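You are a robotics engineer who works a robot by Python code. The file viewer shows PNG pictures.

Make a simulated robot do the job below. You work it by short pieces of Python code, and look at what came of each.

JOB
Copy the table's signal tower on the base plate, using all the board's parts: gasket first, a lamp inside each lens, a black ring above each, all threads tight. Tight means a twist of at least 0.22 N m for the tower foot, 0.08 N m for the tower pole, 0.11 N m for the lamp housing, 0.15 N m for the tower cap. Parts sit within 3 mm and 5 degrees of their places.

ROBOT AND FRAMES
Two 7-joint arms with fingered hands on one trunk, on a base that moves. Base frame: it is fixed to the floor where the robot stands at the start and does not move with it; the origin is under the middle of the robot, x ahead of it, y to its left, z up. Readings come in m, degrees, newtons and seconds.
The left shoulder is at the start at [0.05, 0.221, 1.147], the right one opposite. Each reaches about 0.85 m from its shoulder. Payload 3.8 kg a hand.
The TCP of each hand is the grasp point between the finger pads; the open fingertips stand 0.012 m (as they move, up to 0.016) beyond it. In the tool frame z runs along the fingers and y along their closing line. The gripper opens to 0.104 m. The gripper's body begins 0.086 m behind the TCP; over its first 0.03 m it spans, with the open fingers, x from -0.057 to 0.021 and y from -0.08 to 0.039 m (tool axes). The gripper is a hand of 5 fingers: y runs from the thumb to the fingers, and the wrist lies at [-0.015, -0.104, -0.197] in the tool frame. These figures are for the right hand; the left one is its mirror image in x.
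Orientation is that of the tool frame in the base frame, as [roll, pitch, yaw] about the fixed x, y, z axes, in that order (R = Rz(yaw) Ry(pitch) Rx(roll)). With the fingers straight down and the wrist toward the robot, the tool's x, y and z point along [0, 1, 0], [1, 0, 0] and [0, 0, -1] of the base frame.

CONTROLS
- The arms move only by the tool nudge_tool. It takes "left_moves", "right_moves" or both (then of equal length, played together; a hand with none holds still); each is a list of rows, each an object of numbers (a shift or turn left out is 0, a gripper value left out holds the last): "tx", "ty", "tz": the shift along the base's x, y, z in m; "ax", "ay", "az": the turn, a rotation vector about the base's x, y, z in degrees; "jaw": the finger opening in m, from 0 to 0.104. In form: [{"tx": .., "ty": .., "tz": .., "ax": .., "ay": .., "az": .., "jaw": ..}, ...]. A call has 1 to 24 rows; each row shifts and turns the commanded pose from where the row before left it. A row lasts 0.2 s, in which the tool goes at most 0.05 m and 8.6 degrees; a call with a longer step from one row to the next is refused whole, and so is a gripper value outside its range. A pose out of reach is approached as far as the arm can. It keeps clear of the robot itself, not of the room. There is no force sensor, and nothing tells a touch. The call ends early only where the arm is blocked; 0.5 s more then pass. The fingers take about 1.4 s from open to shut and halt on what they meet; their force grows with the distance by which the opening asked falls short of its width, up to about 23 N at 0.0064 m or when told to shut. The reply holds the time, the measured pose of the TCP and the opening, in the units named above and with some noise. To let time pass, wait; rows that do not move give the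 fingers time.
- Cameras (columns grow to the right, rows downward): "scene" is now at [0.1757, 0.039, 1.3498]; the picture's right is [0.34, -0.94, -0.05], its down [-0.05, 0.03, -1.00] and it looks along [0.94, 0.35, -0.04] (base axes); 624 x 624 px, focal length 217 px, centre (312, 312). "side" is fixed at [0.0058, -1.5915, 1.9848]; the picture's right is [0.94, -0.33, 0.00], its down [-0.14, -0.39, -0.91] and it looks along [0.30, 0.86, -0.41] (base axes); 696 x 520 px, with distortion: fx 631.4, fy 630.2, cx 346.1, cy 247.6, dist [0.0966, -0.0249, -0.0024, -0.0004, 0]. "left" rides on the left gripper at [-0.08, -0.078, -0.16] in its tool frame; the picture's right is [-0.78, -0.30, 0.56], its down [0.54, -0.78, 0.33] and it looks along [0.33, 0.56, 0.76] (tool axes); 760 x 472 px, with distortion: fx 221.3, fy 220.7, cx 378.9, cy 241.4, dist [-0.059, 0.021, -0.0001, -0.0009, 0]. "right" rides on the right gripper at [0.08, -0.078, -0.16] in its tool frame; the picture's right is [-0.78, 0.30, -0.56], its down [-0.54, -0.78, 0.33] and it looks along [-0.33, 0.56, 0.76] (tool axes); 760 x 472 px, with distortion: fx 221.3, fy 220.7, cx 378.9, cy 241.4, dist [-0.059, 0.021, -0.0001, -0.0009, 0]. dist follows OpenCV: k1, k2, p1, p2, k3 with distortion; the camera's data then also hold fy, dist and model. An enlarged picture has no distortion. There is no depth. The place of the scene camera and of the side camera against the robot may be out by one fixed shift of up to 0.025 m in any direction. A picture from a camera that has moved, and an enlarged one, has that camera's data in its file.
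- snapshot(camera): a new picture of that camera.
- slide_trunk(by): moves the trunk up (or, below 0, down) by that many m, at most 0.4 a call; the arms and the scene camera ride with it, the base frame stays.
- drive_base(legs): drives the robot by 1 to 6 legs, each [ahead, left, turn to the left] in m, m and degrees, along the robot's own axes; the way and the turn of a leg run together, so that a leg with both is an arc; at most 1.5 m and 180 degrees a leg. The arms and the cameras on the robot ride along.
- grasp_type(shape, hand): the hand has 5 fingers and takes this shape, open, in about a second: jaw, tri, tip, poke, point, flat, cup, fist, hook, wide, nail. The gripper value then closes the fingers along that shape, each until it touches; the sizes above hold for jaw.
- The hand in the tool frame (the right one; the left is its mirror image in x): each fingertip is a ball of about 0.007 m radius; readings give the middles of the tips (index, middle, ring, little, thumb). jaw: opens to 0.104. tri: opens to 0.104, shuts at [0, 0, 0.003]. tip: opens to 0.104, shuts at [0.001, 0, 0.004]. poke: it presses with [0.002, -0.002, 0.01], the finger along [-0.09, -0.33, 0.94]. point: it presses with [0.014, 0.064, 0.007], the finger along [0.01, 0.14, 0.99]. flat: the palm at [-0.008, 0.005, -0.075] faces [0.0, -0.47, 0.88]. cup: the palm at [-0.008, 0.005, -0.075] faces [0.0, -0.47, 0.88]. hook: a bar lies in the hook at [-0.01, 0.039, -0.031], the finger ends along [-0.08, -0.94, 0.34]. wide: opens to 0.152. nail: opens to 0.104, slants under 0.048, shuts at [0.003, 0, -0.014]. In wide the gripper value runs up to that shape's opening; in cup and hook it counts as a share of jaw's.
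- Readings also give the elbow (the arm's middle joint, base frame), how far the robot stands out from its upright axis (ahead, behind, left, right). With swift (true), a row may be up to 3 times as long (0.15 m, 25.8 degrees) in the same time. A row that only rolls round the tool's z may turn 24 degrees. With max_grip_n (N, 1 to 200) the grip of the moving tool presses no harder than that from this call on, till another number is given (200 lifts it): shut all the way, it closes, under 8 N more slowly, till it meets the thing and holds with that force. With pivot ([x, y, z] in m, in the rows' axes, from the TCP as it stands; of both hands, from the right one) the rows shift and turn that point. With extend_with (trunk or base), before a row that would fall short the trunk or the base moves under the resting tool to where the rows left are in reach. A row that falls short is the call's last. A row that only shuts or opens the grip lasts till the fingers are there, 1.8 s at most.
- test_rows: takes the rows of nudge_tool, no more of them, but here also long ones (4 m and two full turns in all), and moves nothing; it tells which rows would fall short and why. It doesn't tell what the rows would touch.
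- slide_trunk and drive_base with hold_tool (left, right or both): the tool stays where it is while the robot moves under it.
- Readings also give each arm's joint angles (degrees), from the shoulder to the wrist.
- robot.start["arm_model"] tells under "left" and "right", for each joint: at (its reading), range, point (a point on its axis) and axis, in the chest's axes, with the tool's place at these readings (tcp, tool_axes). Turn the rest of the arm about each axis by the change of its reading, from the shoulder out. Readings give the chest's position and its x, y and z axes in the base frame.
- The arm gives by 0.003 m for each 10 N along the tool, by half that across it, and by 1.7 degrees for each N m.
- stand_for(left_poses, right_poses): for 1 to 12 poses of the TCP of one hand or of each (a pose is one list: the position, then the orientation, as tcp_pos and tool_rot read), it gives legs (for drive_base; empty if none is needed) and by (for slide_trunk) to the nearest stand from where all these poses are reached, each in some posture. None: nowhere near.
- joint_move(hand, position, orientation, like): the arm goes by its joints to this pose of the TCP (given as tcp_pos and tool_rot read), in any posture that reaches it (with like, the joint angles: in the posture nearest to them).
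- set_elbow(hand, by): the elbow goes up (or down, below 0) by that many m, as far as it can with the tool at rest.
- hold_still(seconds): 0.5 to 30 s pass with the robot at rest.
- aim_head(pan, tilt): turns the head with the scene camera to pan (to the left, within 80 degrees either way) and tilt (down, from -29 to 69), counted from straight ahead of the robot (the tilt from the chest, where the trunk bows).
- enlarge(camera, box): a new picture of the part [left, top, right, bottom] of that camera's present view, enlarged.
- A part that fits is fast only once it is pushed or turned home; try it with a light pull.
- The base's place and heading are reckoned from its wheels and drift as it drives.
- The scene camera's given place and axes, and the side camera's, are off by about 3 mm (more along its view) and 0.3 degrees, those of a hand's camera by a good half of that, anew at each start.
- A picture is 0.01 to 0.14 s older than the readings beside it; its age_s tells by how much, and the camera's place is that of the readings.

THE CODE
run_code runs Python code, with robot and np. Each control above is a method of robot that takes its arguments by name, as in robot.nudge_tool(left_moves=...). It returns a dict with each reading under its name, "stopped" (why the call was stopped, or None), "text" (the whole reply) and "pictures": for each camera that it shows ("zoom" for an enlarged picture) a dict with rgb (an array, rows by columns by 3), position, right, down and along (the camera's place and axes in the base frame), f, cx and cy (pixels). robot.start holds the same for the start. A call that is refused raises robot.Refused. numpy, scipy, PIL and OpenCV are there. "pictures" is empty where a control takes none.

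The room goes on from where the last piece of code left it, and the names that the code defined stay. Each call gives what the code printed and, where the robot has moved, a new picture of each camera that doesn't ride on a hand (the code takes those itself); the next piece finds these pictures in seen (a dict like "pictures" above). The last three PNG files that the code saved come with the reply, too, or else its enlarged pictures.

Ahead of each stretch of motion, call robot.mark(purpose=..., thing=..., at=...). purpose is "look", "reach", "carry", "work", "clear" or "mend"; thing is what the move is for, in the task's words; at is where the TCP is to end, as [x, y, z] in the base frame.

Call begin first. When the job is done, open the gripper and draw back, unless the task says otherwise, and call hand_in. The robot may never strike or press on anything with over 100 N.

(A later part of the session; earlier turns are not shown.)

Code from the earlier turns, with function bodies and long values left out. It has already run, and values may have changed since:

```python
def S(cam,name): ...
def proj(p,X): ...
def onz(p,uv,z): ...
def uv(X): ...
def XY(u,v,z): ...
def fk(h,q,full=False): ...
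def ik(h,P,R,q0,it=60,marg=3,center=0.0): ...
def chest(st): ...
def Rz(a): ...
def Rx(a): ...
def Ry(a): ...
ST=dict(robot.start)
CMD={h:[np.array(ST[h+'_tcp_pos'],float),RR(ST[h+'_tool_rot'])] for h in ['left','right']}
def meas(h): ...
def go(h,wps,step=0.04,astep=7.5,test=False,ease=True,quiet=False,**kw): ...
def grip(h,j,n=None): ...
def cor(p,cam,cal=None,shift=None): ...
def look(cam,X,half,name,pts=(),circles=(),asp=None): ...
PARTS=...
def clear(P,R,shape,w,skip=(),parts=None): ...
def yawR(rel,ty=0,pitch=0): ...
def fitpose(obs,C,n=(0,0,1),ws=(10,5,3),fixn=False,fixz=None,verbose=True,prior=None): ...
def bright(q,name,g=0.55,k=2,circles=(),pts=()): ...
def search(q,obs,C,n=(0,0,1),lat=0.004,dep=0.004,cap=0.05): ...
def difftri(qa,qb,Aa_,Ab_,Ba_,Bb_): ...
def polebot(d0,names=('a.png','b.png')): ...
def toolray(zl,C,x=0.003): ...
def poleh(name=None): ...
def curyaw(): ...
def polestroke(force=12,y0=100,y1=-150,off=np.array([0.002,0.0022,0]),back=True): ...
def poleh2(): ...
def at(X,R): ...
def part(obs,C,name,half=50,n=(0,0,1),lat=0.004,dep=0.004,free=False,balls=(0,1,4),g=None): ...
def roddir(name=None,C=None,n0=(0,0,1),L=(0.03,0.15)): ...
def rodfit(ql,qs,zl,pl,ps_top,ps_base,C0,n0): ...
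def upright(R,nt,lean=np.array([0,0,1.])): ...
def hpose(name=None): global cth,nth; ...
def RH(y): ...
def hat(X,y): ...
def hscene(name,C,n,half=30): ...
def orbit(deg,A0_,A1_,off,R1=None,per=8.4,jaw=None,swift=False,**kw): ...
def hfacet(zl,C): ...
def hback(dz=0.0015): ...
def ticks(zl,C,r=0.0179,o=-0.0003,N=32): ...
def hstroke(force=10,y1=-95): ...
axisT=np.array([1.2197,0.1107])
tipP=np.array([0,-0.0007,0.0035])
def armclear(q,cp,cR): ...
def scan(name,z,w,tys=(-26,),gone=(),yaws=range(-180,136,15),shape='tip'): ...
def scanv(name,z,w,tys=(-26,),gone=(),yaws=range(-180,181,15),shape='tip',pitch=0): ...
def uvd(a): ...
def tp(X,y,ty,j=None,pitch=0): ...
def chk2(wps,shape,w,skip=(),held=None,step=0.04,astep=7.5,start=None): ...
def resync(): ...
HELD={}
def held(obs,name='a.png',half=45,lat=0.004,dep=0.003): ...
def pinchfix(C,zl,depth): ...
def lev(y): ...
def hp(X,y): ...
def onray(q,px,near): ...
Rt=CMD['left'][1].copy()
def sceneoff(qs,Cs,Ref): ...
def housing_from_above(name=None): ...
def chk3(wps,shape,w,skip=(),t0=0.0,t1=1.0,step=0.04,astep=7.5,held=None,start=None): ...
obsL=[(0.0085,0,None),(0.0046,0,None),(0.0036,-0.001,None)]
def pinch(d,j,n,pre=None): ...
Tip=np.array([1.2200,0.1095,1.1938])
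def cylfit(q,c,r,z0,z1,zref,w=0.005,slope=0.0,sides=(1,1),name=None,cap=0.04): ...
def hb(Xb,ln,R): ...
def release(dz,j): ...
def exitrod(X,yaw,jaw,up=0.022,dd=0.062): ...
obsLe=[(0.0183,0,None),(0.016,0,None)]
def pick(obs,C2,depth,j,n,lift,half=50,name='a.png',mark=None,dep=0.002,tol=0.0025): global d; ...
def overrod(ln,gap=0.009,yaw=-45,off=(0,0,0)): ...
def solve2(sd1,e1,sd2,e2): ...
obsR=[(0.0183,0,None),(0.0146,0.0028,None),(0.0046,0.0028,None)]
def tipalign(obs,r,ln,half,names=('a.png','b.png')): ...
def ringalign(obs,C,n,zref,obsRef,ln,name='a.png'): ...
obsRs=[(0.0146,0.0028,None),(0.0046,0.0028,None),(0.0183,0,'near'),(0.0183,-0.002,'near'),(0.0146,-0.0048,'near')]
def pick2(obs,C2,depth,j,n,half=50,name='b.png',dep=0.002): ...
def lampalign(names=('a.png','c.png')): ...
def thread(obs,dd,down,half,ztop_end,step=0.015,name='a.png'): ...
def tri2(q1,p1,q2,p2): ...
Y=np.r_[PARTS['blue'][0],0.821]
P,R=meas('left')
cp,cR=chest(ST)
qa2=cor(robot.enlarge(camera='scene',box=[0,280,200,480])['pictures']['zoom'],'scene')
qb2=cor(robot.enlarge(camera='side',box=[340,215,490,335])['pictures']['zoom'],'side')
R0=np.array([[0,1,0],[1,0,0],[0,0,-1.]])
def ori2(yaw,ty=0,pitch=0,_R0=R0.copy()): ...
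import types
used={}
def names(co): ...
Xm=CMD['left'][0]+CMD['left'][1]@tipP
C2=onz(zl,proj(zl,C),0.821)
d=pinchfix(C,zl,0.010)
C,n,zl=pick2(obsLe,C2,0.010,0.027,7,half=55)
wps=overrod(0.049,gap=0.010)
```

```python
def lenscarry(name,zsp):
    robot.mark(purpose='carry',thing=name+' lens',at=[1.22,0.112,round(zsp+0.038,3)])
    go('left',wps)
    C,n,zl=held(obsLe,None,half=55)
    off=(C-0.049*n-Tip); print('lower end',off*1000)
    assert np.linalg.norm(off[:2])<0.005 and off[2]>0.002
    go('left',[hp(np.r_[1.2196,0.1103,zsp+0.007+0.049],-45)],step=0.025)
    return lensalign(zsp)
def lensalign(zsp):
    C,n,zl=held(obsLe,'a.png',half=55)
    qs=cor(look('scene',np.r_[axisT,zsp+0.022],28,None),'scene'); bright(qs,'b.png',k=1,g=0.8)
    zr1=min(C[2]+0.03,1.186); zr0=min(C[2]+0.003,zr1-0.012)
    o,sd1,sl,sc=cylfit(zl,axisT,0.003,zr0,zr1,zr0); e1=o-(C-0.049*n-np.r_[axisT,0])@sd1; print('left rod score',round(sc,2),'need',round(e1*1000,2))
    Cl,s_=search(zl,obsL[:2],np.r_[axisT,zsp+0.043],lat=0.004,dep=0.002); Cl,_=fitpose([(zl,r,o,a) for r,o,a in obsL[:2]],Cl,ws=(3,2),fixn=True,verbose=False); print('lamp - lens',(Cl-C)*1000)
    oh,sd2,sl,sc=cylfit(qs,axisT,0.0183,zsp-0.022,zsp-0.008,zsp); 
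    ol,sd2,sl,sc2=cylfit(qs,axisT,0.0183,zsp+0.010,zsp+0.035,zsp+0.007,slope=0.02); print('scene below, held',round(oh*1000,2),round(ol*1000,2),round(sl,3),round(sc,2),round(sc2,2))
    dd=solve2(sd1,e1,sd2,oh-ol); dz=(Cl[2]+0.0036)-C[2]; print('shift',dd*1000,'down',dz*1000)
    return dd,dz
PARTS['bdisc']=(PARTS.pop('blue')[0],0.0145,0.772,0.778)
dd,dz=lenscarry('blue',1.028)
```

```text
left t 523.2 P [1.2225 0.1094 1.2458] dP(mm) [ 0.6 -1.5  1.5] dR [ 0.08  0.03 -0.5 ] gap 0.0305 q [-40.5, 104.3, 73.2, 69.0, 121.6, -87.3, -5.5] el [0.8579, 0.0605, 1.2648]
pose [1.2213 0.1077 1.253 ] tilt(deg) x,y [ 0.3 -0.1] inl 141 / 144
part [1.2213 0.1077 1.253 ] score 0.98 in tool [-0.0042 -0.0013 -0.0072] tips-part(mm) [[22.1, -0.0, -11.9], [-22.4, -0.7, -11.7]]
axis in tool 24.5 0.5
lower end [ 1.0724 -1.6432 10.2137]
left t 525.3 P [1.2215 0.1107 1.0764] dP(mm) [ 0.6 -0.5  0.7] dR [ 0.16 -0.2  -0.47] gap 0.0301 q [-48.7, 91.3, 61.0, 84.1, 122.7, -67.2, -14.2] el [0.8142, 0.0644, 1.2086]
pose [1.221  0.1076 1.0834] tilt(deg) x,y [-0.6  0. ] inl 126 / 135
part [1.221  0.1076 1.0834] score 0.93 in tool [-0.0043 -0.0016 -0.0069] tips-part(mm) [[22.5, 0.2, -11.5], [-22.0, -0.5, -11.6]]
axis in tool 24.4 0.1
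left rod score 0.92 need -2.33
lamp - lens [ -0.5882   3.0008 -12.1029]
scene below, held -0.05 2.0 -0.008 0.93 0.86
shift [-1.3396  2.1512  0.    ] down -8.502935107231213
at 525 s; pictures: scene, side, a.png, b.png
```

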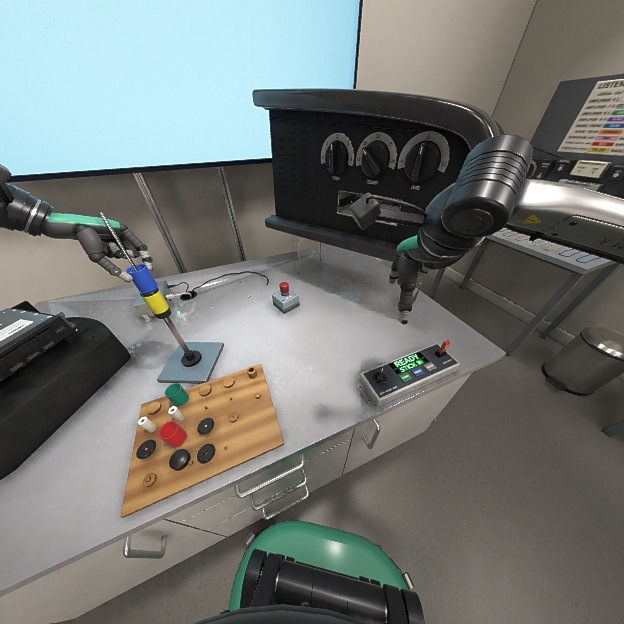

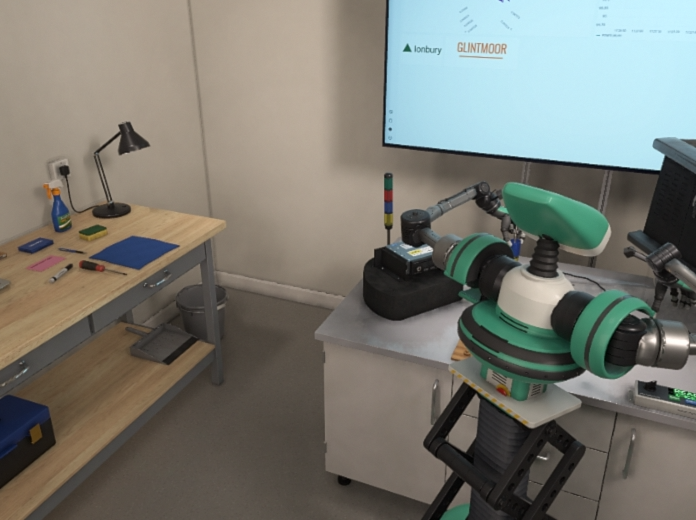

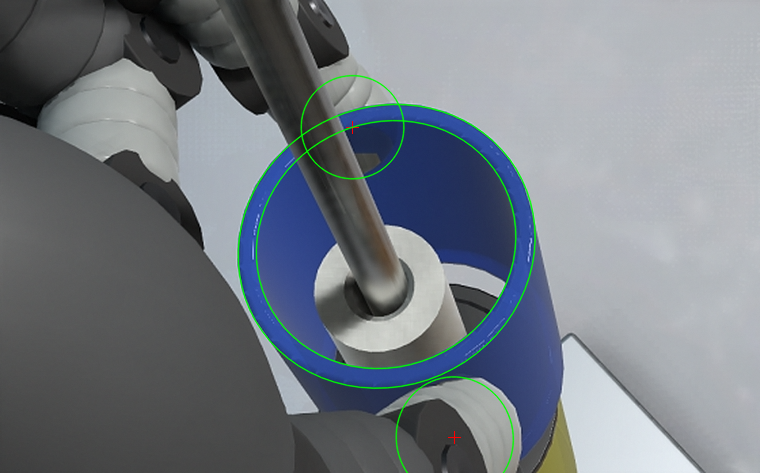

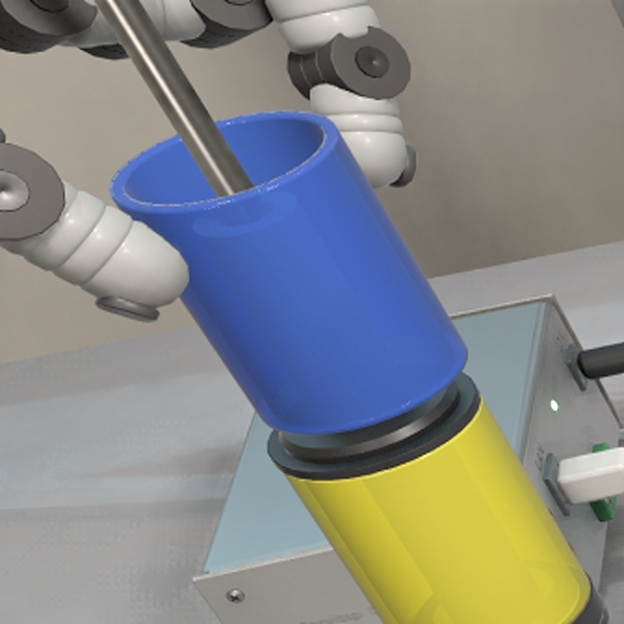

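```python
def lensseat(dd,dz,zsp):
    P=CMD['left'][0].copy(); R1=CMD['left'][1]
    go('left',[(P+dd+[0,0,-0.002],R1),(P+dd+[0,0,dz-0.0018],R1)],step=0.004)
    C,n,zl=held(obsLe,'a.png',half=55)
    Cl,s_=search(zl,obsL[:2],np.r_[axisT,zsp+0.043],lat=0.004,dep=0.002); Cl,_=fitpose([(zl,r,o,a) for r,o,a in obsL[:2]],Cl,ws=(3,2),fixn=True,verbose=False); print('lamp - lens',(Cl-C)*1000)
    qs=cor(look('scene',np.r_[axisT,zsp+0.018],28,None),'scene'); bright(qs,'b.png',k=1,g=0.8)
lensseat(dd,dz,1.028)
for nm in ('ring3','ring1'): scan(nm,0.7826,0.048,tys=(-24,),yaws=range(-130,60,10))
```

```text
left t 526.3 P [1.2193 0.113  1.067 ] dP(mm) [-0.3 -0.3  1.6] dR [ 0.16 -0.2  -0.47] gap 0.0303 q [-49.0, 90.8, 60.2, 84.2, 123.0, -66.3, -15.3] el [0.8148, 0.0638, 1.2061]
pose [1.2195 0.1097 1.0743] tilt(deg) x,y [-0.4 -0.4] inl 131 / 135
part [1.2195 0.1097 1.0743] score 0.93 in tool [-0.0044 -0.0013 -0.0073] tips-part(mm) [[22.3, 0.1, -11.9], [-22.2, -0.5, -12.1]]
axis in tool 24.8 0.4
lamp - lens [ 0.4646  0.504  -2.9894]
ring3 [(-24, -130, 4.2, 'thous', 0.02), (-24, -120, 8.5, 'thous', 0.02), (-24, -110, 5.7, 'red', 0.03)]
ring1 [(-24, 20, 6.4, 'L1', 0.31), (-24, 30, 8.4, 'gpeg', 0.31), (-24, 40, 10.7, 'gpeg', 0.31), (-24, 50, 13.6, 'red', 0.3)]
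at 527 s; pictures: scene, side, a.png, b.png
```

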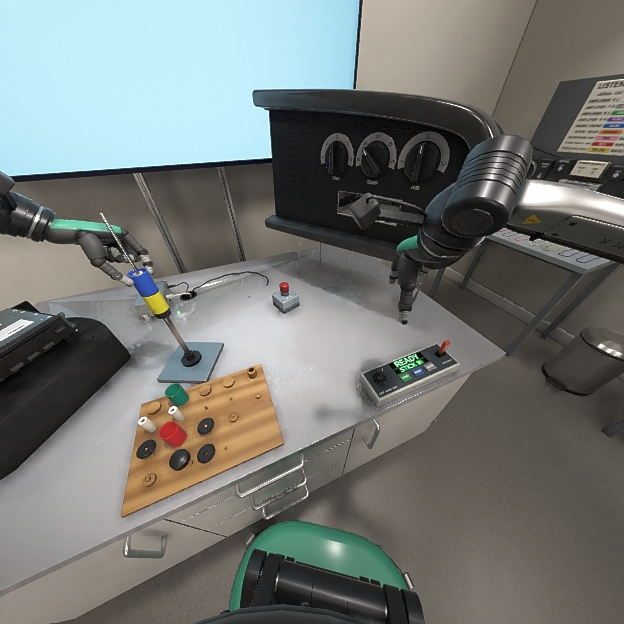

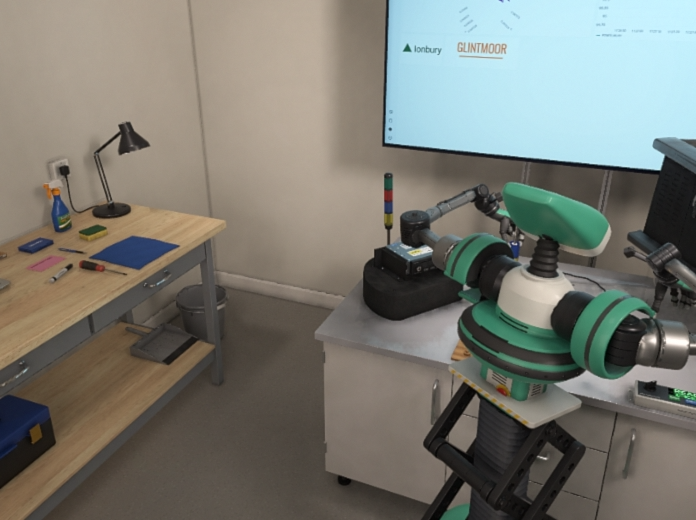

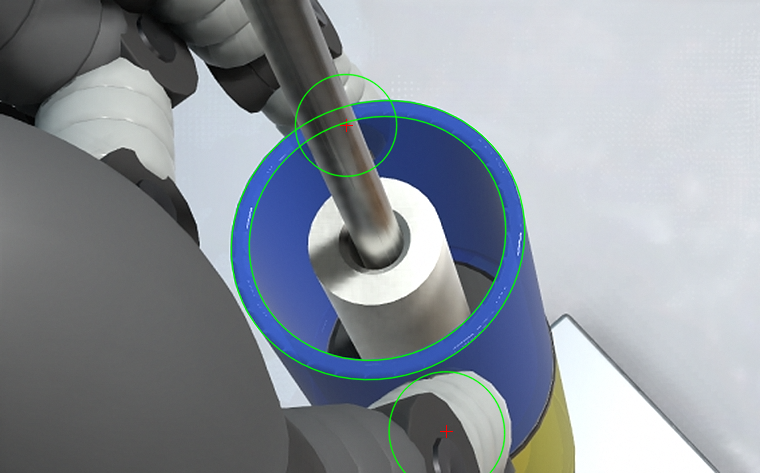

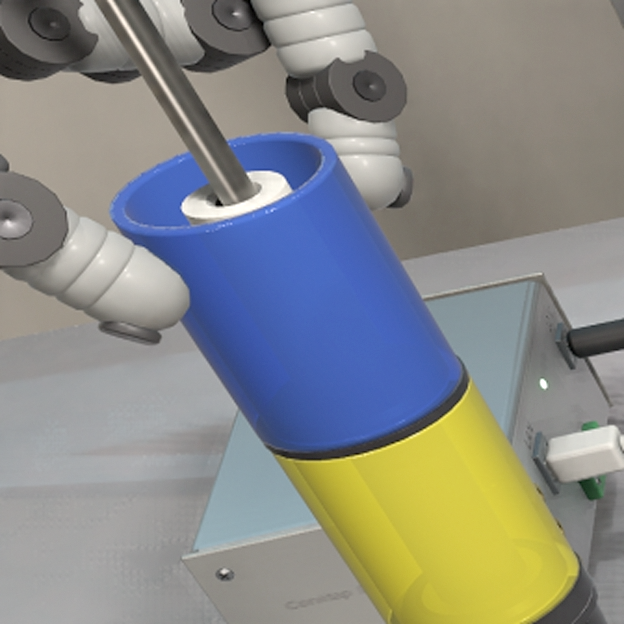

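```python
robot.mark(purpose='clear',thing='blue lens',at=(CMD['left'][0]+0.065*uvd(75)+[0,0,0.012]).round(4).tolist())
grip('left',0.05)
PARTS.pop('lampT'); PARTS['stack']=(axisT.copy(),0.0183,0.974,1.074); ZTOP=1.074
C,n,ct,zl=part(obsLe,np.r_[axisT,1.074],'a.png',half=55,dep=0.003,balls=(0,4),free=True)
for nm in ('ring3','ring1'):
    Rg=np.r_[PARTS[nm][0],0.7844]
    for ty in (-21,-24,-28):
        print(nm,ty,[(y,)+[k for k in clear(*tp(Rg-[0,0,0.0018],y,ty),'tip',0.046,skip=(nm,)) if not(k[1]=='board' and k[2] in(0,7))][0] for y in range(-120,121,10)])
Rg=np.r_[PARTS['ring1'][0],0.7844]
for y in (25,35,45,55):
    wps=exitrod(Rg,y,0.048,up=0.0,dd=0.068); print(y,chk3(wps,'tip',0.05,skip=('ring1',))[:3]); go('left',wps,test=True)
```

```text
left t 528.3 P [1.22   0.1123 1.0637] dP(mm) [ 0.4 -1.  -1.7] dR [ 0.16 -0.11 -0.51] gap 0.0492 q [-49.1, 90.7, 60.1, 84.3, 123.0, -66.1, -15.4] el [0.8148, 0.0638, 1.2061]
tips [[-0.0001, 0.0325, 0.0035], [0.0085, -0.0034, -0.0471], [0.0254, -0.0068, -0.0563], [0.0381, -0.0061, -0.0632], [0.0, -0.0326, 0.0033]]
pose [1.2197 0.1101 1.0752] tilt(deg) x,y [-0.1 -0. ] inl 125 / 132
part [1.2197 0.1101 1.0752] score 0.92 in tool [-0.0048 -0.001  -0.0086] tips-part(mm) [[33.7, 0.4, -12.5], [-31.4, -1.8, -13.2]]
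ring3 -21 [(-120, 10.0, 'riser4', 2), (-110, 5.4, 'red', 9), (-100, 0.3, 'red', 9), (-90, -3.2, 'red', 9), (-80, -4.3, 'red', 9), (-70, -4.6, 'red', 10), (-60, -2.2, 'red', 10), (-50, 0.8, 'red', 11), (-40, 4.6, 'red', 11), (-30, 0.5, 'red', 15), (-20, -8.5, 'red', 15), (-10, -9.5, 'red', 15), (0, -9.5, 'red', 15), (10, -9.5, 'red', 15), (20, -11.2, 'red', 14), (30, -11.5, 'red', 14), (40, -8.9, 'red', 14), (50, -2.6, 'red', 14), (60, -6.1, 'red', 4), (70, -7.5, 'red', 4), (80, -6.0, 'red', 4), (90, -2.4, 'red', 2), (100, 1.8, 'red', 2), (110, 7.5, 'red', 2), (120, 7.5, 'cap', 2)]
ring3 -24 [(-120, 8.5, 'thous', 23), (-110, 6.2, 'red', 9), (-100, 0.9, 'red', 9), (-90, -3.0, 'red', 9), (-80, -4.5, 'red', 9), (-70, -5.4, 'red', 10), (-60, -3.6, 'red', 10), (-50, -1.3, 'red', 11), (-40, 2.0, 'red', 11), (-30, 0.4, 'red', 15), (-20, -9.0, 'red', 15), (-10, -9.5, 'red', 15), (0, -9.5, 'red', 15), (10, -9.5, 'red', 15), (20, -11.5, 'red', 14), (30, -11.5, 'red', 14), (40, -9.3, 'red', 14), (50, -4.0, 'red', 4), (60, -7.8, 'red', 4), (70, -8.4, 'red', 4), (80, -5.9, 'red', 4), (90, -2.1, 'red', 2), (100, 2.4, 'red', 2), (110, 7.9, 'riser4', 9), (120, 7.2, 'cap', 2)]
ring3 -28 [(-120, -2.4, 'thous', 23), (-110, 5.7, 'riser4', 2), (-100, 1.6, 'red', 9), (-90, -2.6, 'red', 9), (-80, -4.7, 'red', 9), (-70, -6.3, 'red', 10), (-60, -5.3, 'red', 10), (-50, -3.9, 'red', 11), (-40, -1.5, 'red', 11), (-30, 0.4, 'red', 15), (-20, -9.4, 'red', 15), (-10, -9.5, 'red', 15), (0, -9.5, 'red', 15), (10, -9.5, 'red', 15), (20, -11.5, 'red', 14), (30, -11.5, 'red', 14), (40, -9.7, 'red', 14), (50, -6.8, 'red', 4), (60, -9.9, 'red', 4), (70, -9.4, 'red', 4), (80, -5.3, 'red', 4), (90, -1.7, 'red', 2), (100, 3.1, 'red', 2), (110, 7.0, 'riser4', 9), (120, 6.8, 'cap', 2)]
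ring1 -21 [(-120, -8.4, 'red', 4), (-110, -9.4, 'red', 3), (-100, -10.4, 'red', 2), (-90, -9.6, 'red', 2), (-80, -7.2, 'L1', 15), (-70, -11.0, 'L1', 14), (-60, -11.5, 'L1', 14), (-50, -10.5, 'L1', 14), (-40, -2.8, 'L1', 20), (-30, -2.1, 'L1', 3), (-20, -7.2, 'L1', 3), (-10, -7.9, 'L1', 3), (0, -5.7, 'L1', 2), (10, -0.5, 'L1', 2), (20, 5.9, 'L1', 2), (30, 9.5, 'gpeg', 9), (40, 11.9, 'gpeg', 9), (50, 13.9, 'red', 7), (60, 9.0, 'red', 7), (70, 2.9, 'red', 9), (80, -2.9, 'red', 9), (90, -7.7, 'red', 9), (100, -10.3, 'red', 9), (110, -10.8, 'red', 10), (120, -9.6, 'red', 10)]
ring1 -24 [(-120, -9.2, 'red', 4), (-110, -9.4, 'red', 3), (-100, -10.5, 'red', 2), (-90, -9.5, 'L1', 15), (-80, -6.5, 'L1', 15), (-70, -11.5, 'L1', 14), (-60, -11.5, 'L1', 14), (-50, -10.2, 'L1', 14), (-40, -3.6, 'L1', 20), (-30, -3.5, 'L1', 3), (-20, -8.2, 'L1', 3), (-10, -7.9, 'L1', 2), (0, -5.3, 'L1', 2), (10, 0.2, 'L1', 2), (20, 6.7, 'L1', 2), (30, 8.8, 'gpeg', 9), (40, 11.0, 'gpeg', 9), (50, 13.9, 'red', 7), (60, 9.0, 'red', 7), (70, 3.8, 'red', 9), (80, -2.2, 'red', 9), (90, -7.2, 'red', 9), (100, -10.3, 'red', 9), (110, -10.8, 'red', 10), (120, -10.8, 'red', 10)]
ring1 -28 [(-120, -10.4, 'red', 4), (-110, -10.4, 'red', 4), (-100, -10.5, 'red', 2), (-90, -10.5, 'L1', 13), (-80, -5.9, 'L1', 13), (-70, -11.5, 'L1', 14), (-60, -11.5, 'L1', 14), (-50, -9.6, 'L1', 14), (-40, -4.5, 'L1', 20), (-30, -5.4, 'L1', 3), (-20, -9.2, 'L1', 3), (-10, -8.0, 'L1', 2), (0, -4.7, 'L1', 2), (10, 1.1, 'L1', 2), (20, 7.0, 'L1', 0), (30, 7.9, 'gpeg', 9), (40, 9.8, 'gpeg', 9), (50, 13.4, 'gpeg', 9), (60, 9.0, 'red', 7), (70, 4.8, 'red', 7), (80, -1.2, 'red', 9), (90, -6.6, 'red', 9), (100, -10.2, 'red', 9), (110, -10.9, 'red', 9), (120, -10.8, 'red', 10)]
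25 [(4.3, 'stack', 19, 0.0), (7.3, 'L1', 0, 0.82), (9.1, 'gpeg', 9, 0.89)]
15 left hand would fall short: row 12 (row 12: joint 4 at its end (1 is at the shoulder); short by 0.015 m and 4.0 degrees; another posture of the arm reaches the last pose; with extend_with the robot looks for a place from which the rows are in reach)
35 [(4.3, 'stack', 19, 0.0), (10.0, 'trod', 19, 0.0), (10.5, 'gpeg', 9, 0.89)]
16 left hand would fall short: row 12, 13 (row 12: joint 4 at its end (1 is at the shoulder); short by 0.02 m and 7.0 degrees; another posture of the arm reaches the last pose; with extend_with the robot looks for a place from which the rows are in reach)
45 [(4.3, 'stack', 19, 0.0), (10.0, 'trod', 19, 0.0), (13.5, 'gpeg', 9, 0.9)]
17 left hand would fall short: row 11, 12, 13, 14 (row 11: joint 4 at its end (1 is at the shoulder); short by 0.003 m and 1.0 degrees; another posture of the arm reaches the last pose; with extend_with the robot looks for a place from which the rows are in reach)
55 [(4.3, 'stack', 19, 0.0), (10.0, 'trod', 19, 0.0), (10.7, 'red', 7, 0.9)]
18 left hand would fall short: row 11, 12, 13, 14, 15, 16 (row 11: joint 4 at its end (1 is at the shoulder); short by 0.005 m and 2.0 degrees; another posture of the arm reaches the last pose; with extend_with the robot looks for a place from which the rows are in reach)
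at 528 s; pictures: scene, side, a.png
```

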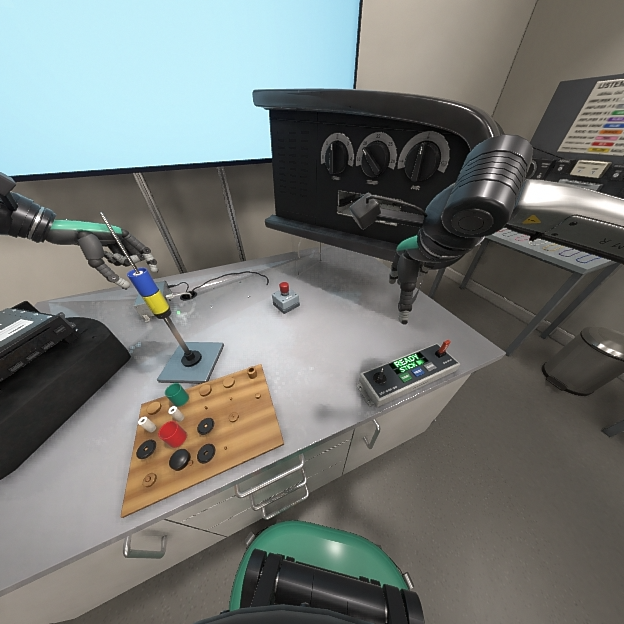

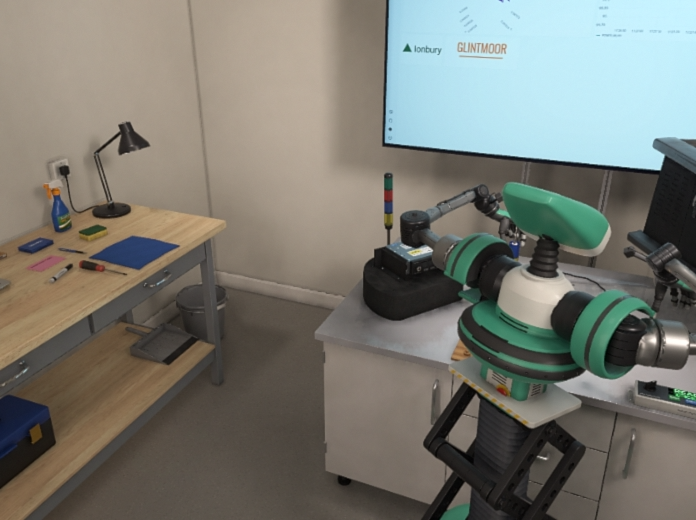

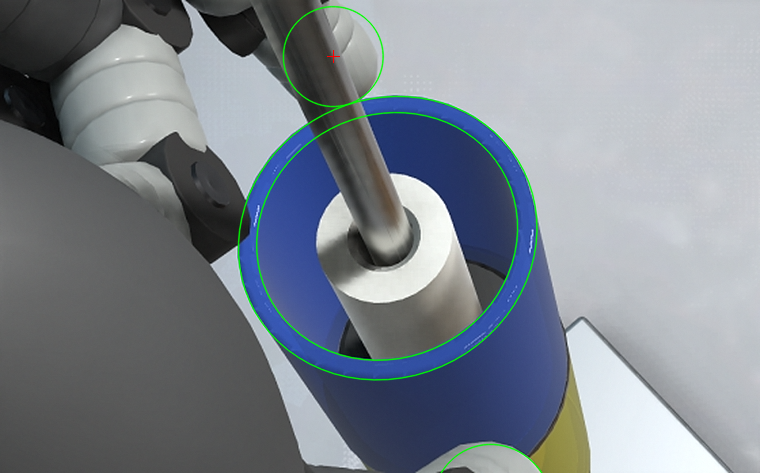

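```python
cp,cR=chest(ST); qn=np.array(ST['left_joint angles'])
Rg=np.r_[PARTS['ring1'][0],0.7826]
for y in (20,25,30,40,50,60):
    out=[]
    for h in (0,0.02,0.04,0.06):
        q=qn
        for s_ in np.linspace(0,1,8):
            P_,R_=tp(CMD['left'][0]*(1-s_)+s_*(Rg+[0,0,h]),-45+s_*(y+45),-24)
            q,e_=ik('left',cR.T@(P_-cp),cR.T@R_,q,marg=0)
        out.append((q.round(0).tolist(),round(e_,4)) if h==0 else (round(q[3]),round(e_,4)))
    print(y,out)
Rg3=np.r_[PARTS['ring3'][0],0.7826]
for ty in (-20,-21,-22,-23):
    for w in (0.044,0.046):
        print(ty,w,[(y,)+[k for k in clear(*tp(Rg3,y,ty),'tip',w,skip=('ring3',)) if not(k[1]=='board' and k[2] in(0,7))][0] for y in (-42,-39,-36,-33)])
for ty in (-20,-21,-22,-24):
    print(ty,[clear(*tp(np.r_[axisT,z],-45,ty),'tip',0.0326,parts={'trod':PARTS['trod']})[0] for z in (1.16,1.12,1.075)])
```

```text
20 [([-60.0, 14.0, 31.0, 135.0, 18.0, -36.0, 61.0], np.float64(0.0)), (138, np.float64(0.0)), (141, np.float64(0.0002)), (144, np.float64(0.0019))]
25 [([-59.0, 12.0, 29.0, 136.0, 11.0, -39.0, 68.0], np.float64(0.0)), (139, np.float64(0.0)), (143, np.float64(0.0)), (144, np.float64(0.0081))]
30 [([-58.0, 11.0, 27.0, 137.0, 4.0, -42.0, 75.0], np.float64(0.0)), (141, np.float64(0.0)), (144, np.float64(0.0001)), (144, np.float64(0.0137))]
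40 [([-56.0, 10.0, 23.0, 139.0, -8.0, -50.0, 89.0], np.float64(0.0)), (142, np.float64(0.0)), (144, np.float64(0.0071)), (144, np.float64(0.0227))]
50 [([-54.0, 13.0, 18.0, 139.0, -17.0, -60.0, 103.0], np.float64(0.0)), (143, np.float64(0.0)), (144, np.float64(0.0107)), (144, np.float64(0.027))]
60 [([-51.0, 19.0, 13.0, 139.0, -21.0, -73.0, 116.0], np.float64(0.0)), (142, np.float64(0.0)), (144, np.float64(0.0091)), (144, np.float64(0.0251))]
-20 0.044 [(-42, 4.5, 'red', 11), (-39, 5.9, 'red', 11), (-36, 6.1, 'red', 15), (-33, 3.3, 'red', 15)]
-20 0.046 [(-42, 4.5, 'red', 11), (-39, 5.9, 'red', 11), (-36, 6.1, 'red', 15), (-33, 3.3, 'red', 15)]
-21 0.044 [(-42, 3.7, 'red', 11), (-39, 5.0, 'red', 11), (-36, 6.1, 'red', 15), (-33, 3.3, 'red', 15)]
-21 0.046 [(-42, 3.7, 'red', 11), (-39, 5.1, 'red', 11), (-36, 6.1, 'red', 15), (-33, 3.3, 'red', 15)]
-22 0.044 [(-42, 2.8, 'red', 11), (-39, 4.2, 'red', 11), (-36, 5.7, 'red', 11), (-33, 3.3, 'red', 15)]
-22 0.046 [(-42, 2.8, 'red', 11), (-39, 4.2, 'red', 11), (-36, 5.7, 'red', 11), (-33, 3.3, 'red', 15)]
-23 0.044 [(-42, 2.0, 'red', 11), (-39, 3.3, 'red', 11), (-36, 4.8, 'red', 11), (-33, 3.3, 'red', 15)]
-23 0.046 [(-42, 2.0, 'red', 11), (-39, 3.3, 'red', 11), (-36, 4.8, 'red', 11), (-33, 3.3, 'red', 15)]
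-20 [(6.7, 'trod', 19), (6.7, 'trod', 19), (6.7, 'trod', 19)]
-21 [(7.1, 'trod', 19), (7.1, 'trod', 19), (7.1, 'trod', 19)]
-22 [(7.6, 'trod', 19), (7.6, 'trod', 19), (7.6, 'trod', 19)]
-24 [(8.5, 'trod', 19), (8.5, 'trod', 19), (8.5, 'trod', 19)]
at 528 s; pictures: none, as the robot has not moved
```

```python
def exitrod(X,yaw,jaw,up=0.018,dd=0.068,ty=-24,via=(0.805,-0.775)):
    P_=CMD['left'][0].copy(); R_=CMD['left'][1]
    zm=max(0.6*P_[2]+0.4*(X[2]+0.075),0.965)
    return [(P_+[-0.004,0.02,0.005],R_),(P_+dd*uvd(75)+[0,0,0.004],yawR(-45,-24)),(XY(via[0],via[1],zm),yawR(-45+0.3*(yaw+45),-24),jaw),tp(X+[0,0.008,0.085],yaw,ty,jaw),tp(X+[0,0,up],yaw,ty,jaw)]
Rg=np.r_[PARTS['ring3'][0],0.7844]
wps=exitrod(Rg,-36.5,0.047,up=0.02,ty=-22); wps[3]=tp(Rg+[0.004,-0.004,0.09],-36.5,-22,0.047)
c=chk3(wps,'tip',0.048,t0=0.05); print(c); assert c[0][0]>4
robot.mark(purpose='reach',thing='black ring',at=tp(Rg-[0,0,0.0018],-36.5,-22)[0].round(4).tolist())
go('left',wps)
C,n,ct,zl=part(obsR,Rg,'a.png',half=50,dep=0.002,balls=(0,4))
C2=onz(zl,proj(zl,C),0.7844); print(C2)
d=pinchfix(C,zl,0.0015); print(d)
qs=cor(look('scene',np.r_[PARTS['red'][0],0.815]+[0.02,-0.01,0],36,None),'scene'); bright(qs,'b.png',k=1,g=0.7,circles=[(np.r_[PARTS['red'][0],0.821],0.0183)])
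S('left','c.png');
```

```text
[(4.3, 'stack', 19, 0.05), (10.0, 'trod', 19, 0.05), (10.2, 'red', 13, 0.88), (14.1, 'ring3', 7, 0.88), (15.5, 'L2', 15, 0.88), (37.4, 'thous', 0, 0.36)]
left t 531.4 P [ 1.0955 -0.0755  0.8072] dP(mm) [ 0.5 -1.  -0.4] dR [ 0.06  0.2  -0.57] gap 0.0463 q [-46.3, 40.3, 26.5, 127.3, 67.7, -45.4, 0.0] el [0.6585, -0.0758, 1.0483]
part [ 1.0951 -0.0772  0.7847] score 0.98 in tool [ 0.0088 -0.0016  0.0218] tips-part(mm) [[31.6, 4.5, 19.7], [-30.2, -7.1, 20.9]]
[ 1.0953 -0.0771  0.7844]
[-0.0012  0.0011 -0.0217]
at 531 s; pictures: scene, side, a.png, b.png, c.png
```

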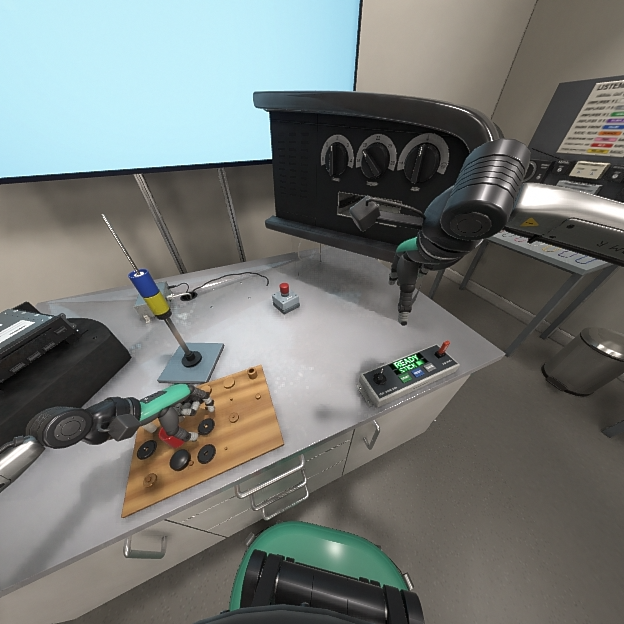

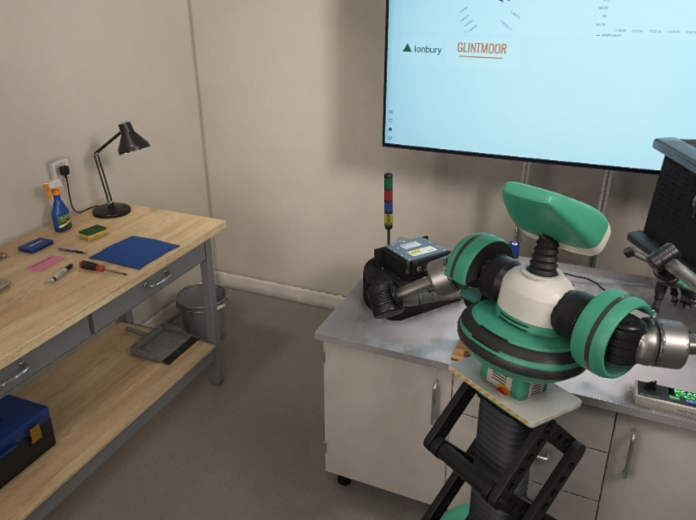

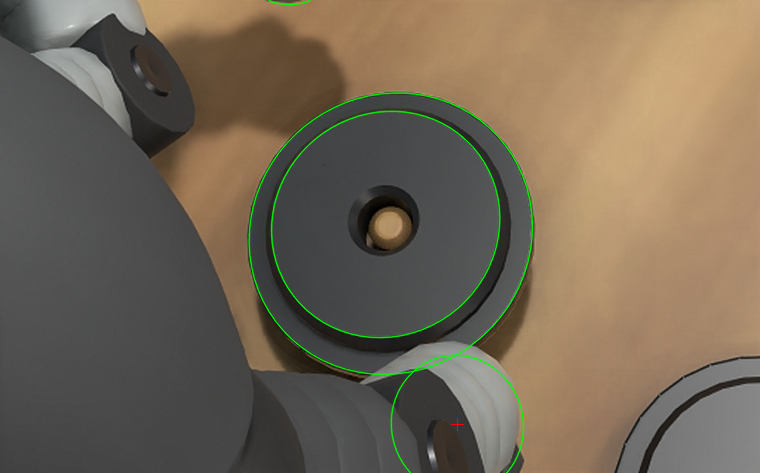

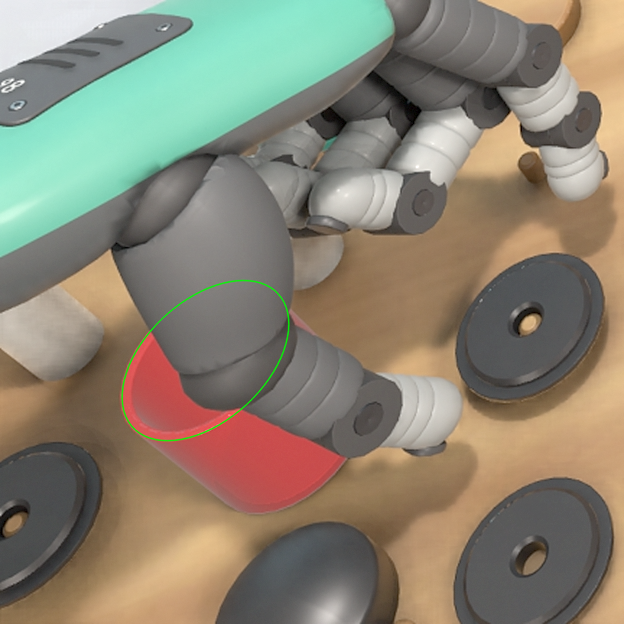

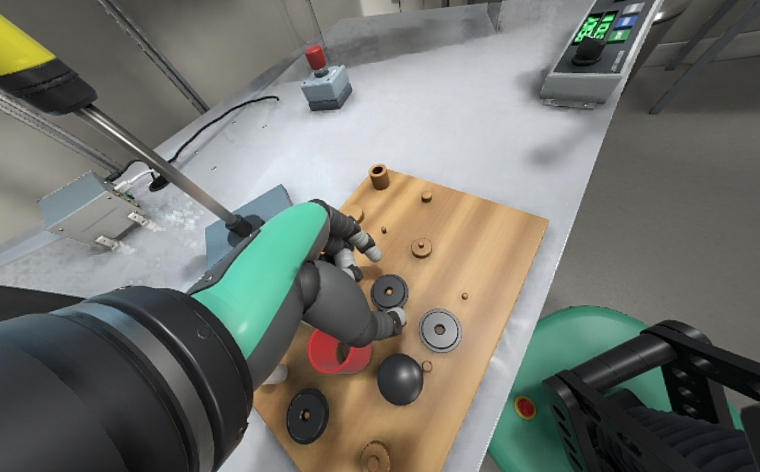

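```python
C,n,zl=pick2(obsR,C2,0.0015,0.027,6,half=50)
qs=cor(look('scene',np.r_[PARTS['red'][0],0.815]+[0.02,-0.01,0],36,None),'scene'); bright(qs,'a.png',k=1,g=0.7,circles=[(np.r_[PARTS['red'][0],0.821],0.0183)])
resync()
wps=overrod(0.005,gap=0.011)
print(chk3(wps,'tip',0.0366,held=(HELD['ct'],HELD['nt'],0.0183,0.005),t0=0.0,skip=('ring3',)))
```

```text
left t 532.2 P [ 1.0931 -0.0752  0.7863] dP(mm) [-0.7 -1.8  0.4] dR [ 0.08  0.11 -0.44] gap 0.0463 q [-45.2, 40.0, 23.4, 124.4, 67.2, -43.2, -2.1] el [0.6636, -0.0771, 1.0408]
part [ 1.0952 -0.0771  0.7846] score 0.99 in tool [ 0.0005 -0.0008  0.0028] tips-part(mm) [[30.6, 5.0, -1.1], [-31.1, -6.7, 0.2]]
fix [-0.0002  0.0007 -0.001 ]
left t 533.9 P [ 1.0939 -0.0751  0.7854] dP(mm) [ 0.3 -2.3  0.5] dR [ 0.08  0.11 -0.44] gap 0.0307 q [-45.1, 39.9, 23.2, 124.3, 67.1, -43.0, -2.2] el [0.6613, -0.0796, 1.0423]
tips [0.0, 0.0216, 0.0033] [0.0006, -0.0246, 0.0024]
pose [ 1.0927 -0.0765  0.7841] tilt(deg) x,y [0.2 0.3] inl 187 / 208
part [ 1.0927 -0.0765  0.7841] score 0.97 in tool [ 0.0006 -0.0013  0.0017] tips-part(mm) [[22.7, 3.1, -1.4], [-22.9, -4.5, -0.6]]
mid [-0.0826 -0.7371 -1.0021]
[(5.3, 'red', 15, 0.0), (8.0, 'L2', 15, 0.0), (9.3, 'trod', 17, 0.64), (13.1, 'held-trod', -1, 0.89), (13.8, 'ringF', 7, 0.09), (17.4, 'held-ringF', -1, 0.0)]
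at 534 s; pictures: scene, side, b.png, a.png
```

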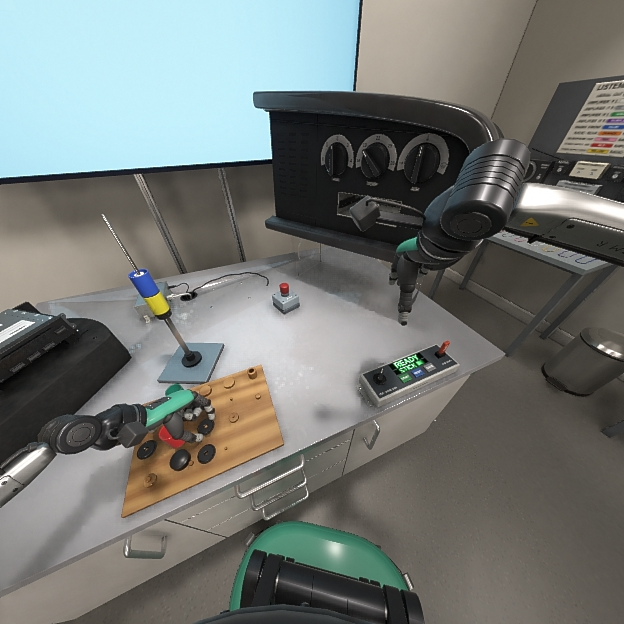

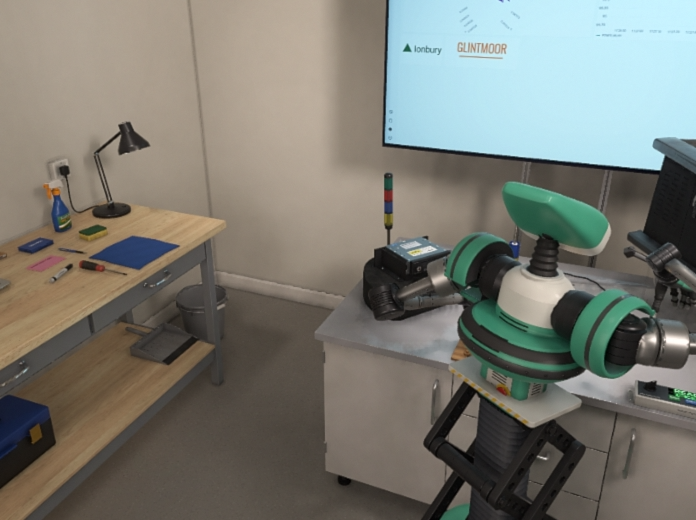

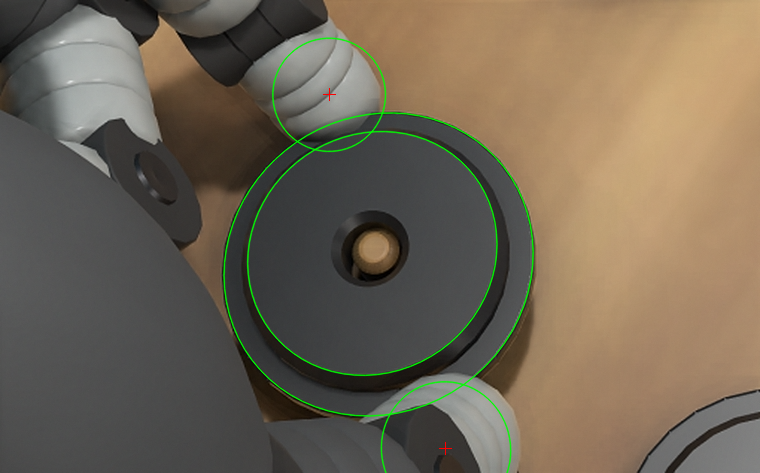

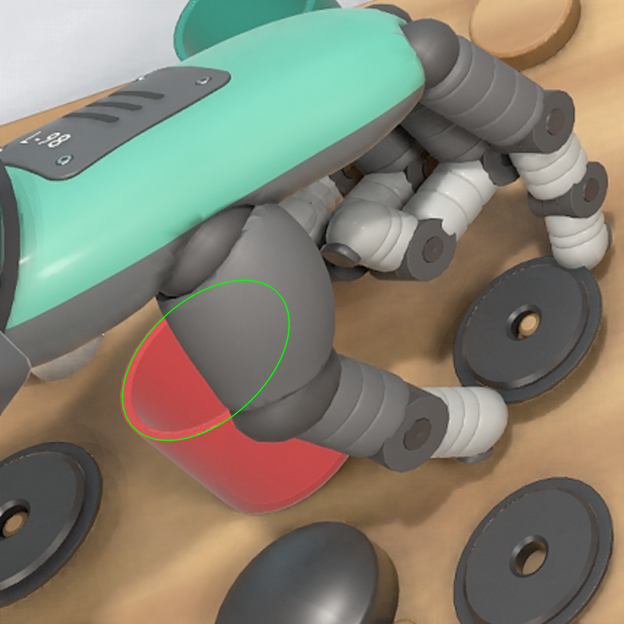

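```python
PARTS['riser3']=(PARTS.pop('ring3')[0],0.012,0.772,0.785)
def overrod(ln,gap=0.009,yaw=-45,off=(0,0,0)):
    X=Tip+np.array(off)+[0,0,ln+gap]
    P=CMD['left'][0]+CMD['left'][1]@HELD['ct']
    M=0.5*(P+X); m=uv(M); 
    return [hp(P+[0,0,0.06],curyaw()),hp(XY(min(m[0],0.775),0.5*(m[1]+uv(P)[1])-0.004,1.12+ln*0.5),yaw),hp(X+XY(-0.06,-0.015,0.008),yaw),hp(X,yaw)]
wps=overrod(0.005,gap=0.011)
c=chk3(wps,'tip',0.0366,held=(HELD['ct'],HELD['nt'],0.0183,0.005),t0=0.15); print(c); assert c[0][0]>10
robot.mark(purpose='carry',thing='black ring',at=[1.22,0.112,1.08])
go('left',wps)
def ringalign2(zref):
    C,n,zl=held(obsR,'a.png',half=50)
    z2=cor(look('left',np.r_[Tip[:2],0.5*(zref+C[2])+0.03],80,None),'left')
    C_2,s_=search(z2,obsR,C,n=n,lat=0.004,dep=0.002); C_2,_=fitpose([(z2,r_,o_,a_) for r_,o_,a_ in obsR],C_2,n,ws=(3,2),fixn=True,verbose=False)
    A,sa=search(z2,obsLe,np.r_[axisT,zref],lat=0.005,dep=0.0); eL=np.r_[(A-(C_2-0.005*n))[:2],0]
    bright(z2,'c.png',k=1,g=0.9,circles=[(C_2,0.0183,n),(A,0.0183)])
    v=A-np.array(z2['position']); sd1=np.array([v[1],-v[0],0]); sd1/=np.linalg.norm(sd1)
    qs=cor(look('scene',Tip+[0,0,0.006],26,None),'scene')
    o2,sd2,sl,sc=cylfit(qs,Tip,0.003,1.172,1.187,1.193)
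    Cs,s2=search(qs,obsRs,C,n=n,lat=0.004,dep=0.0); e2=o2-(Cs-0.005*n-Tip)@sd2
    bright(qs,'b.png',k=1,g=0.8,circles=[(Cs+o*n,r,n) for r,o,a in obsRs[:3]])
    dd=solve2(sd1,eL@sd1,sd2,e2); print('left alone',eL*1000,round(s_,2),round(sa,2),'both',dd*1000,round(sc,2),round(s2,2),'gap',(C[2]-0.005-1.194)*1000)
    return 0.6*dd+0.4*eL
dd=ringalign2(1.074)
```

```text
[(13.1, 'held-trod', -1, 0.89), (19.9, 'trod', 7, 0.89), (26.3, 'held-red', -1, 0.16), (27.9, 'red', 9, 0.16), (37.9, 'L2', 16, 0.16), (41.6, 'riser3', 0, 0.16)]
left t 537.5 P [1.2221 0.1117 1.2095] dP(mm) [ 0.8  2.1 -2.1] dR [-0.13  0.17 -0.44] gap 0.0285 q [-28.9, 101.8, 55.1, 74.9, 123.1, -80.9, -7.8] el [0.8402, 0.0592, 1.2592]
pose [1.2193 0.113  1.2105] tilt(deg) x,y [ 0.7 -2.9] inl 26 / 36
part [1.2193 0.113  1.2105] score 0.18 in tool [ 0.0026 -0.0031 -0.002 ] tips-part(mm) [[24.0, -4.0, -4.4], [-17.9, -5.1, -3.4]]
axis in tool 24.8 0.5
left alone [-5.5678 -3.9084  0.    ] 0.24 0.83 both [ 7.2643 -0.8103  0.    ] 0.55 0.21 gap 11.537192612910863
at 537 s; pictures: scene, side, a.png, c.png, b.png
```

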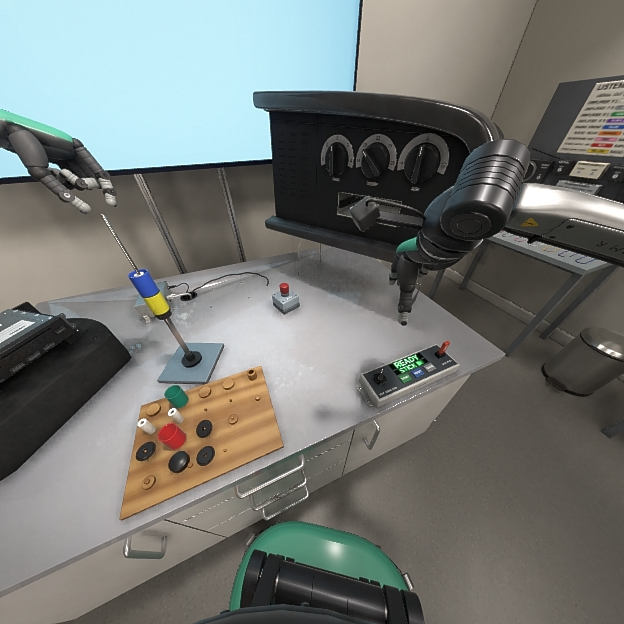

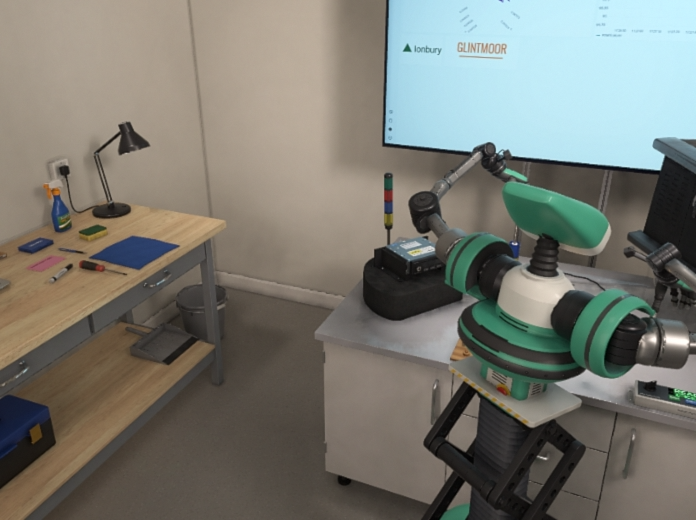

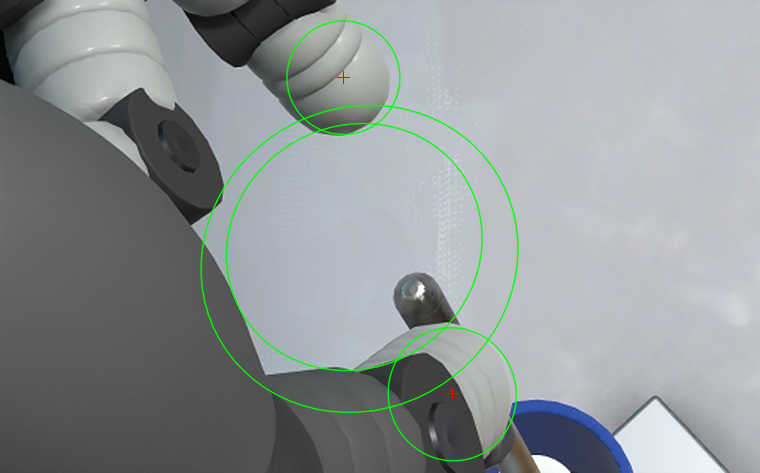

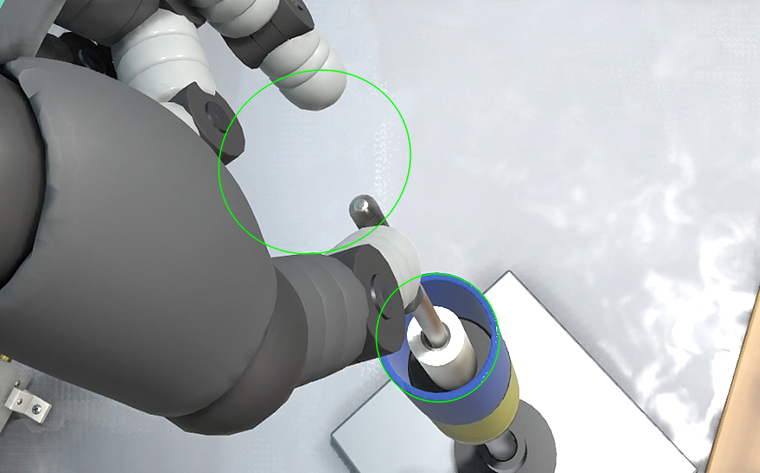

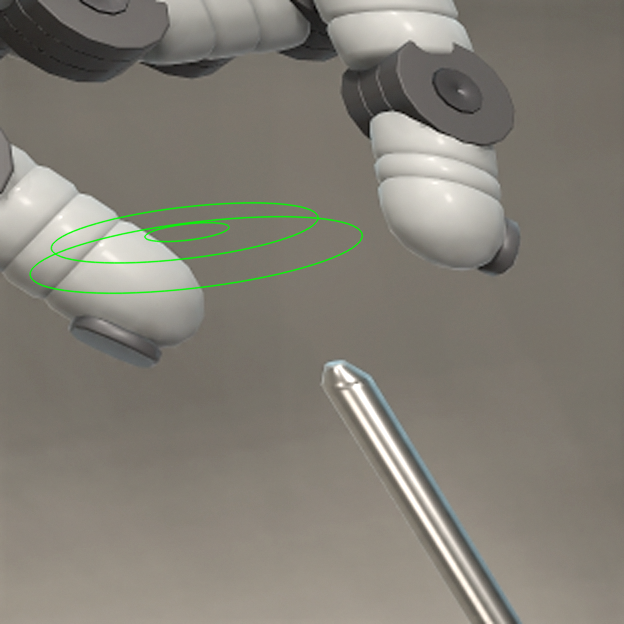

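```python
qs=cor(robot.enlarge(camera='scene',box=[115,360,295,540])['pictures']['zoom'],'scene')
tops={'green':(0.821,0.0183),'red':(0.821,0.0183),'L1':(0.815,0.0085),'L2':(0.815,0.0085),'ring1':(0.7844,0.0183),'riser3':(0.7844,0.0183),'ringF':(0.7767,0.0183)}
bright(qs,'a.png',k=1.5,g=0.8,circles=[(np.r_[PARTS[k][0],z],r) for k,(z,r) in tops.items()])
NEW={}
for k,(z,r) in tops.items():
    X=np.r_[PARTS[k][0],z]; q=cor(look('scene',X,22,None),'scene')
    ob=obsLe if k in('green','red') else obsL[:2] if k[0]=='L' else obsR
    C,s_=search(q,ob,X,lat=0.009,dep=0.0); C=onz(q,proj(q,C),z); NEW[k]=C; print(k,((C-X)*1000).round(1),round(s_,2))
    if k=='riser3': bright(q,'b.png',k=1,g=0.7,circles=[(C,r)])
ql=cor(look('left',np.r_[PARTS['riser3'][0],0.79],70,None),'left'); bright(ql,'c.png',k=1,g=0.9,circles=[(NEW[k],r) for k,(z,r) in tops.items()])
```

```text
green [-3.  -0.9  0. ] 0.96
red [-3.5 -0.5  0. ] 0.92
L1 [-3.3 -0.4  0. ] 0.88
L2 [-3.2 -0.6  0. ] 0.9
ring1 [-3.5 -0.1  0. ] 0.9
riser3 [-7.4 -1.   0. ] 0.53
ringF [-3.5 -0.7  0. ] 0.94
at 537 s; pictures: a.png, b.png, c.png
```

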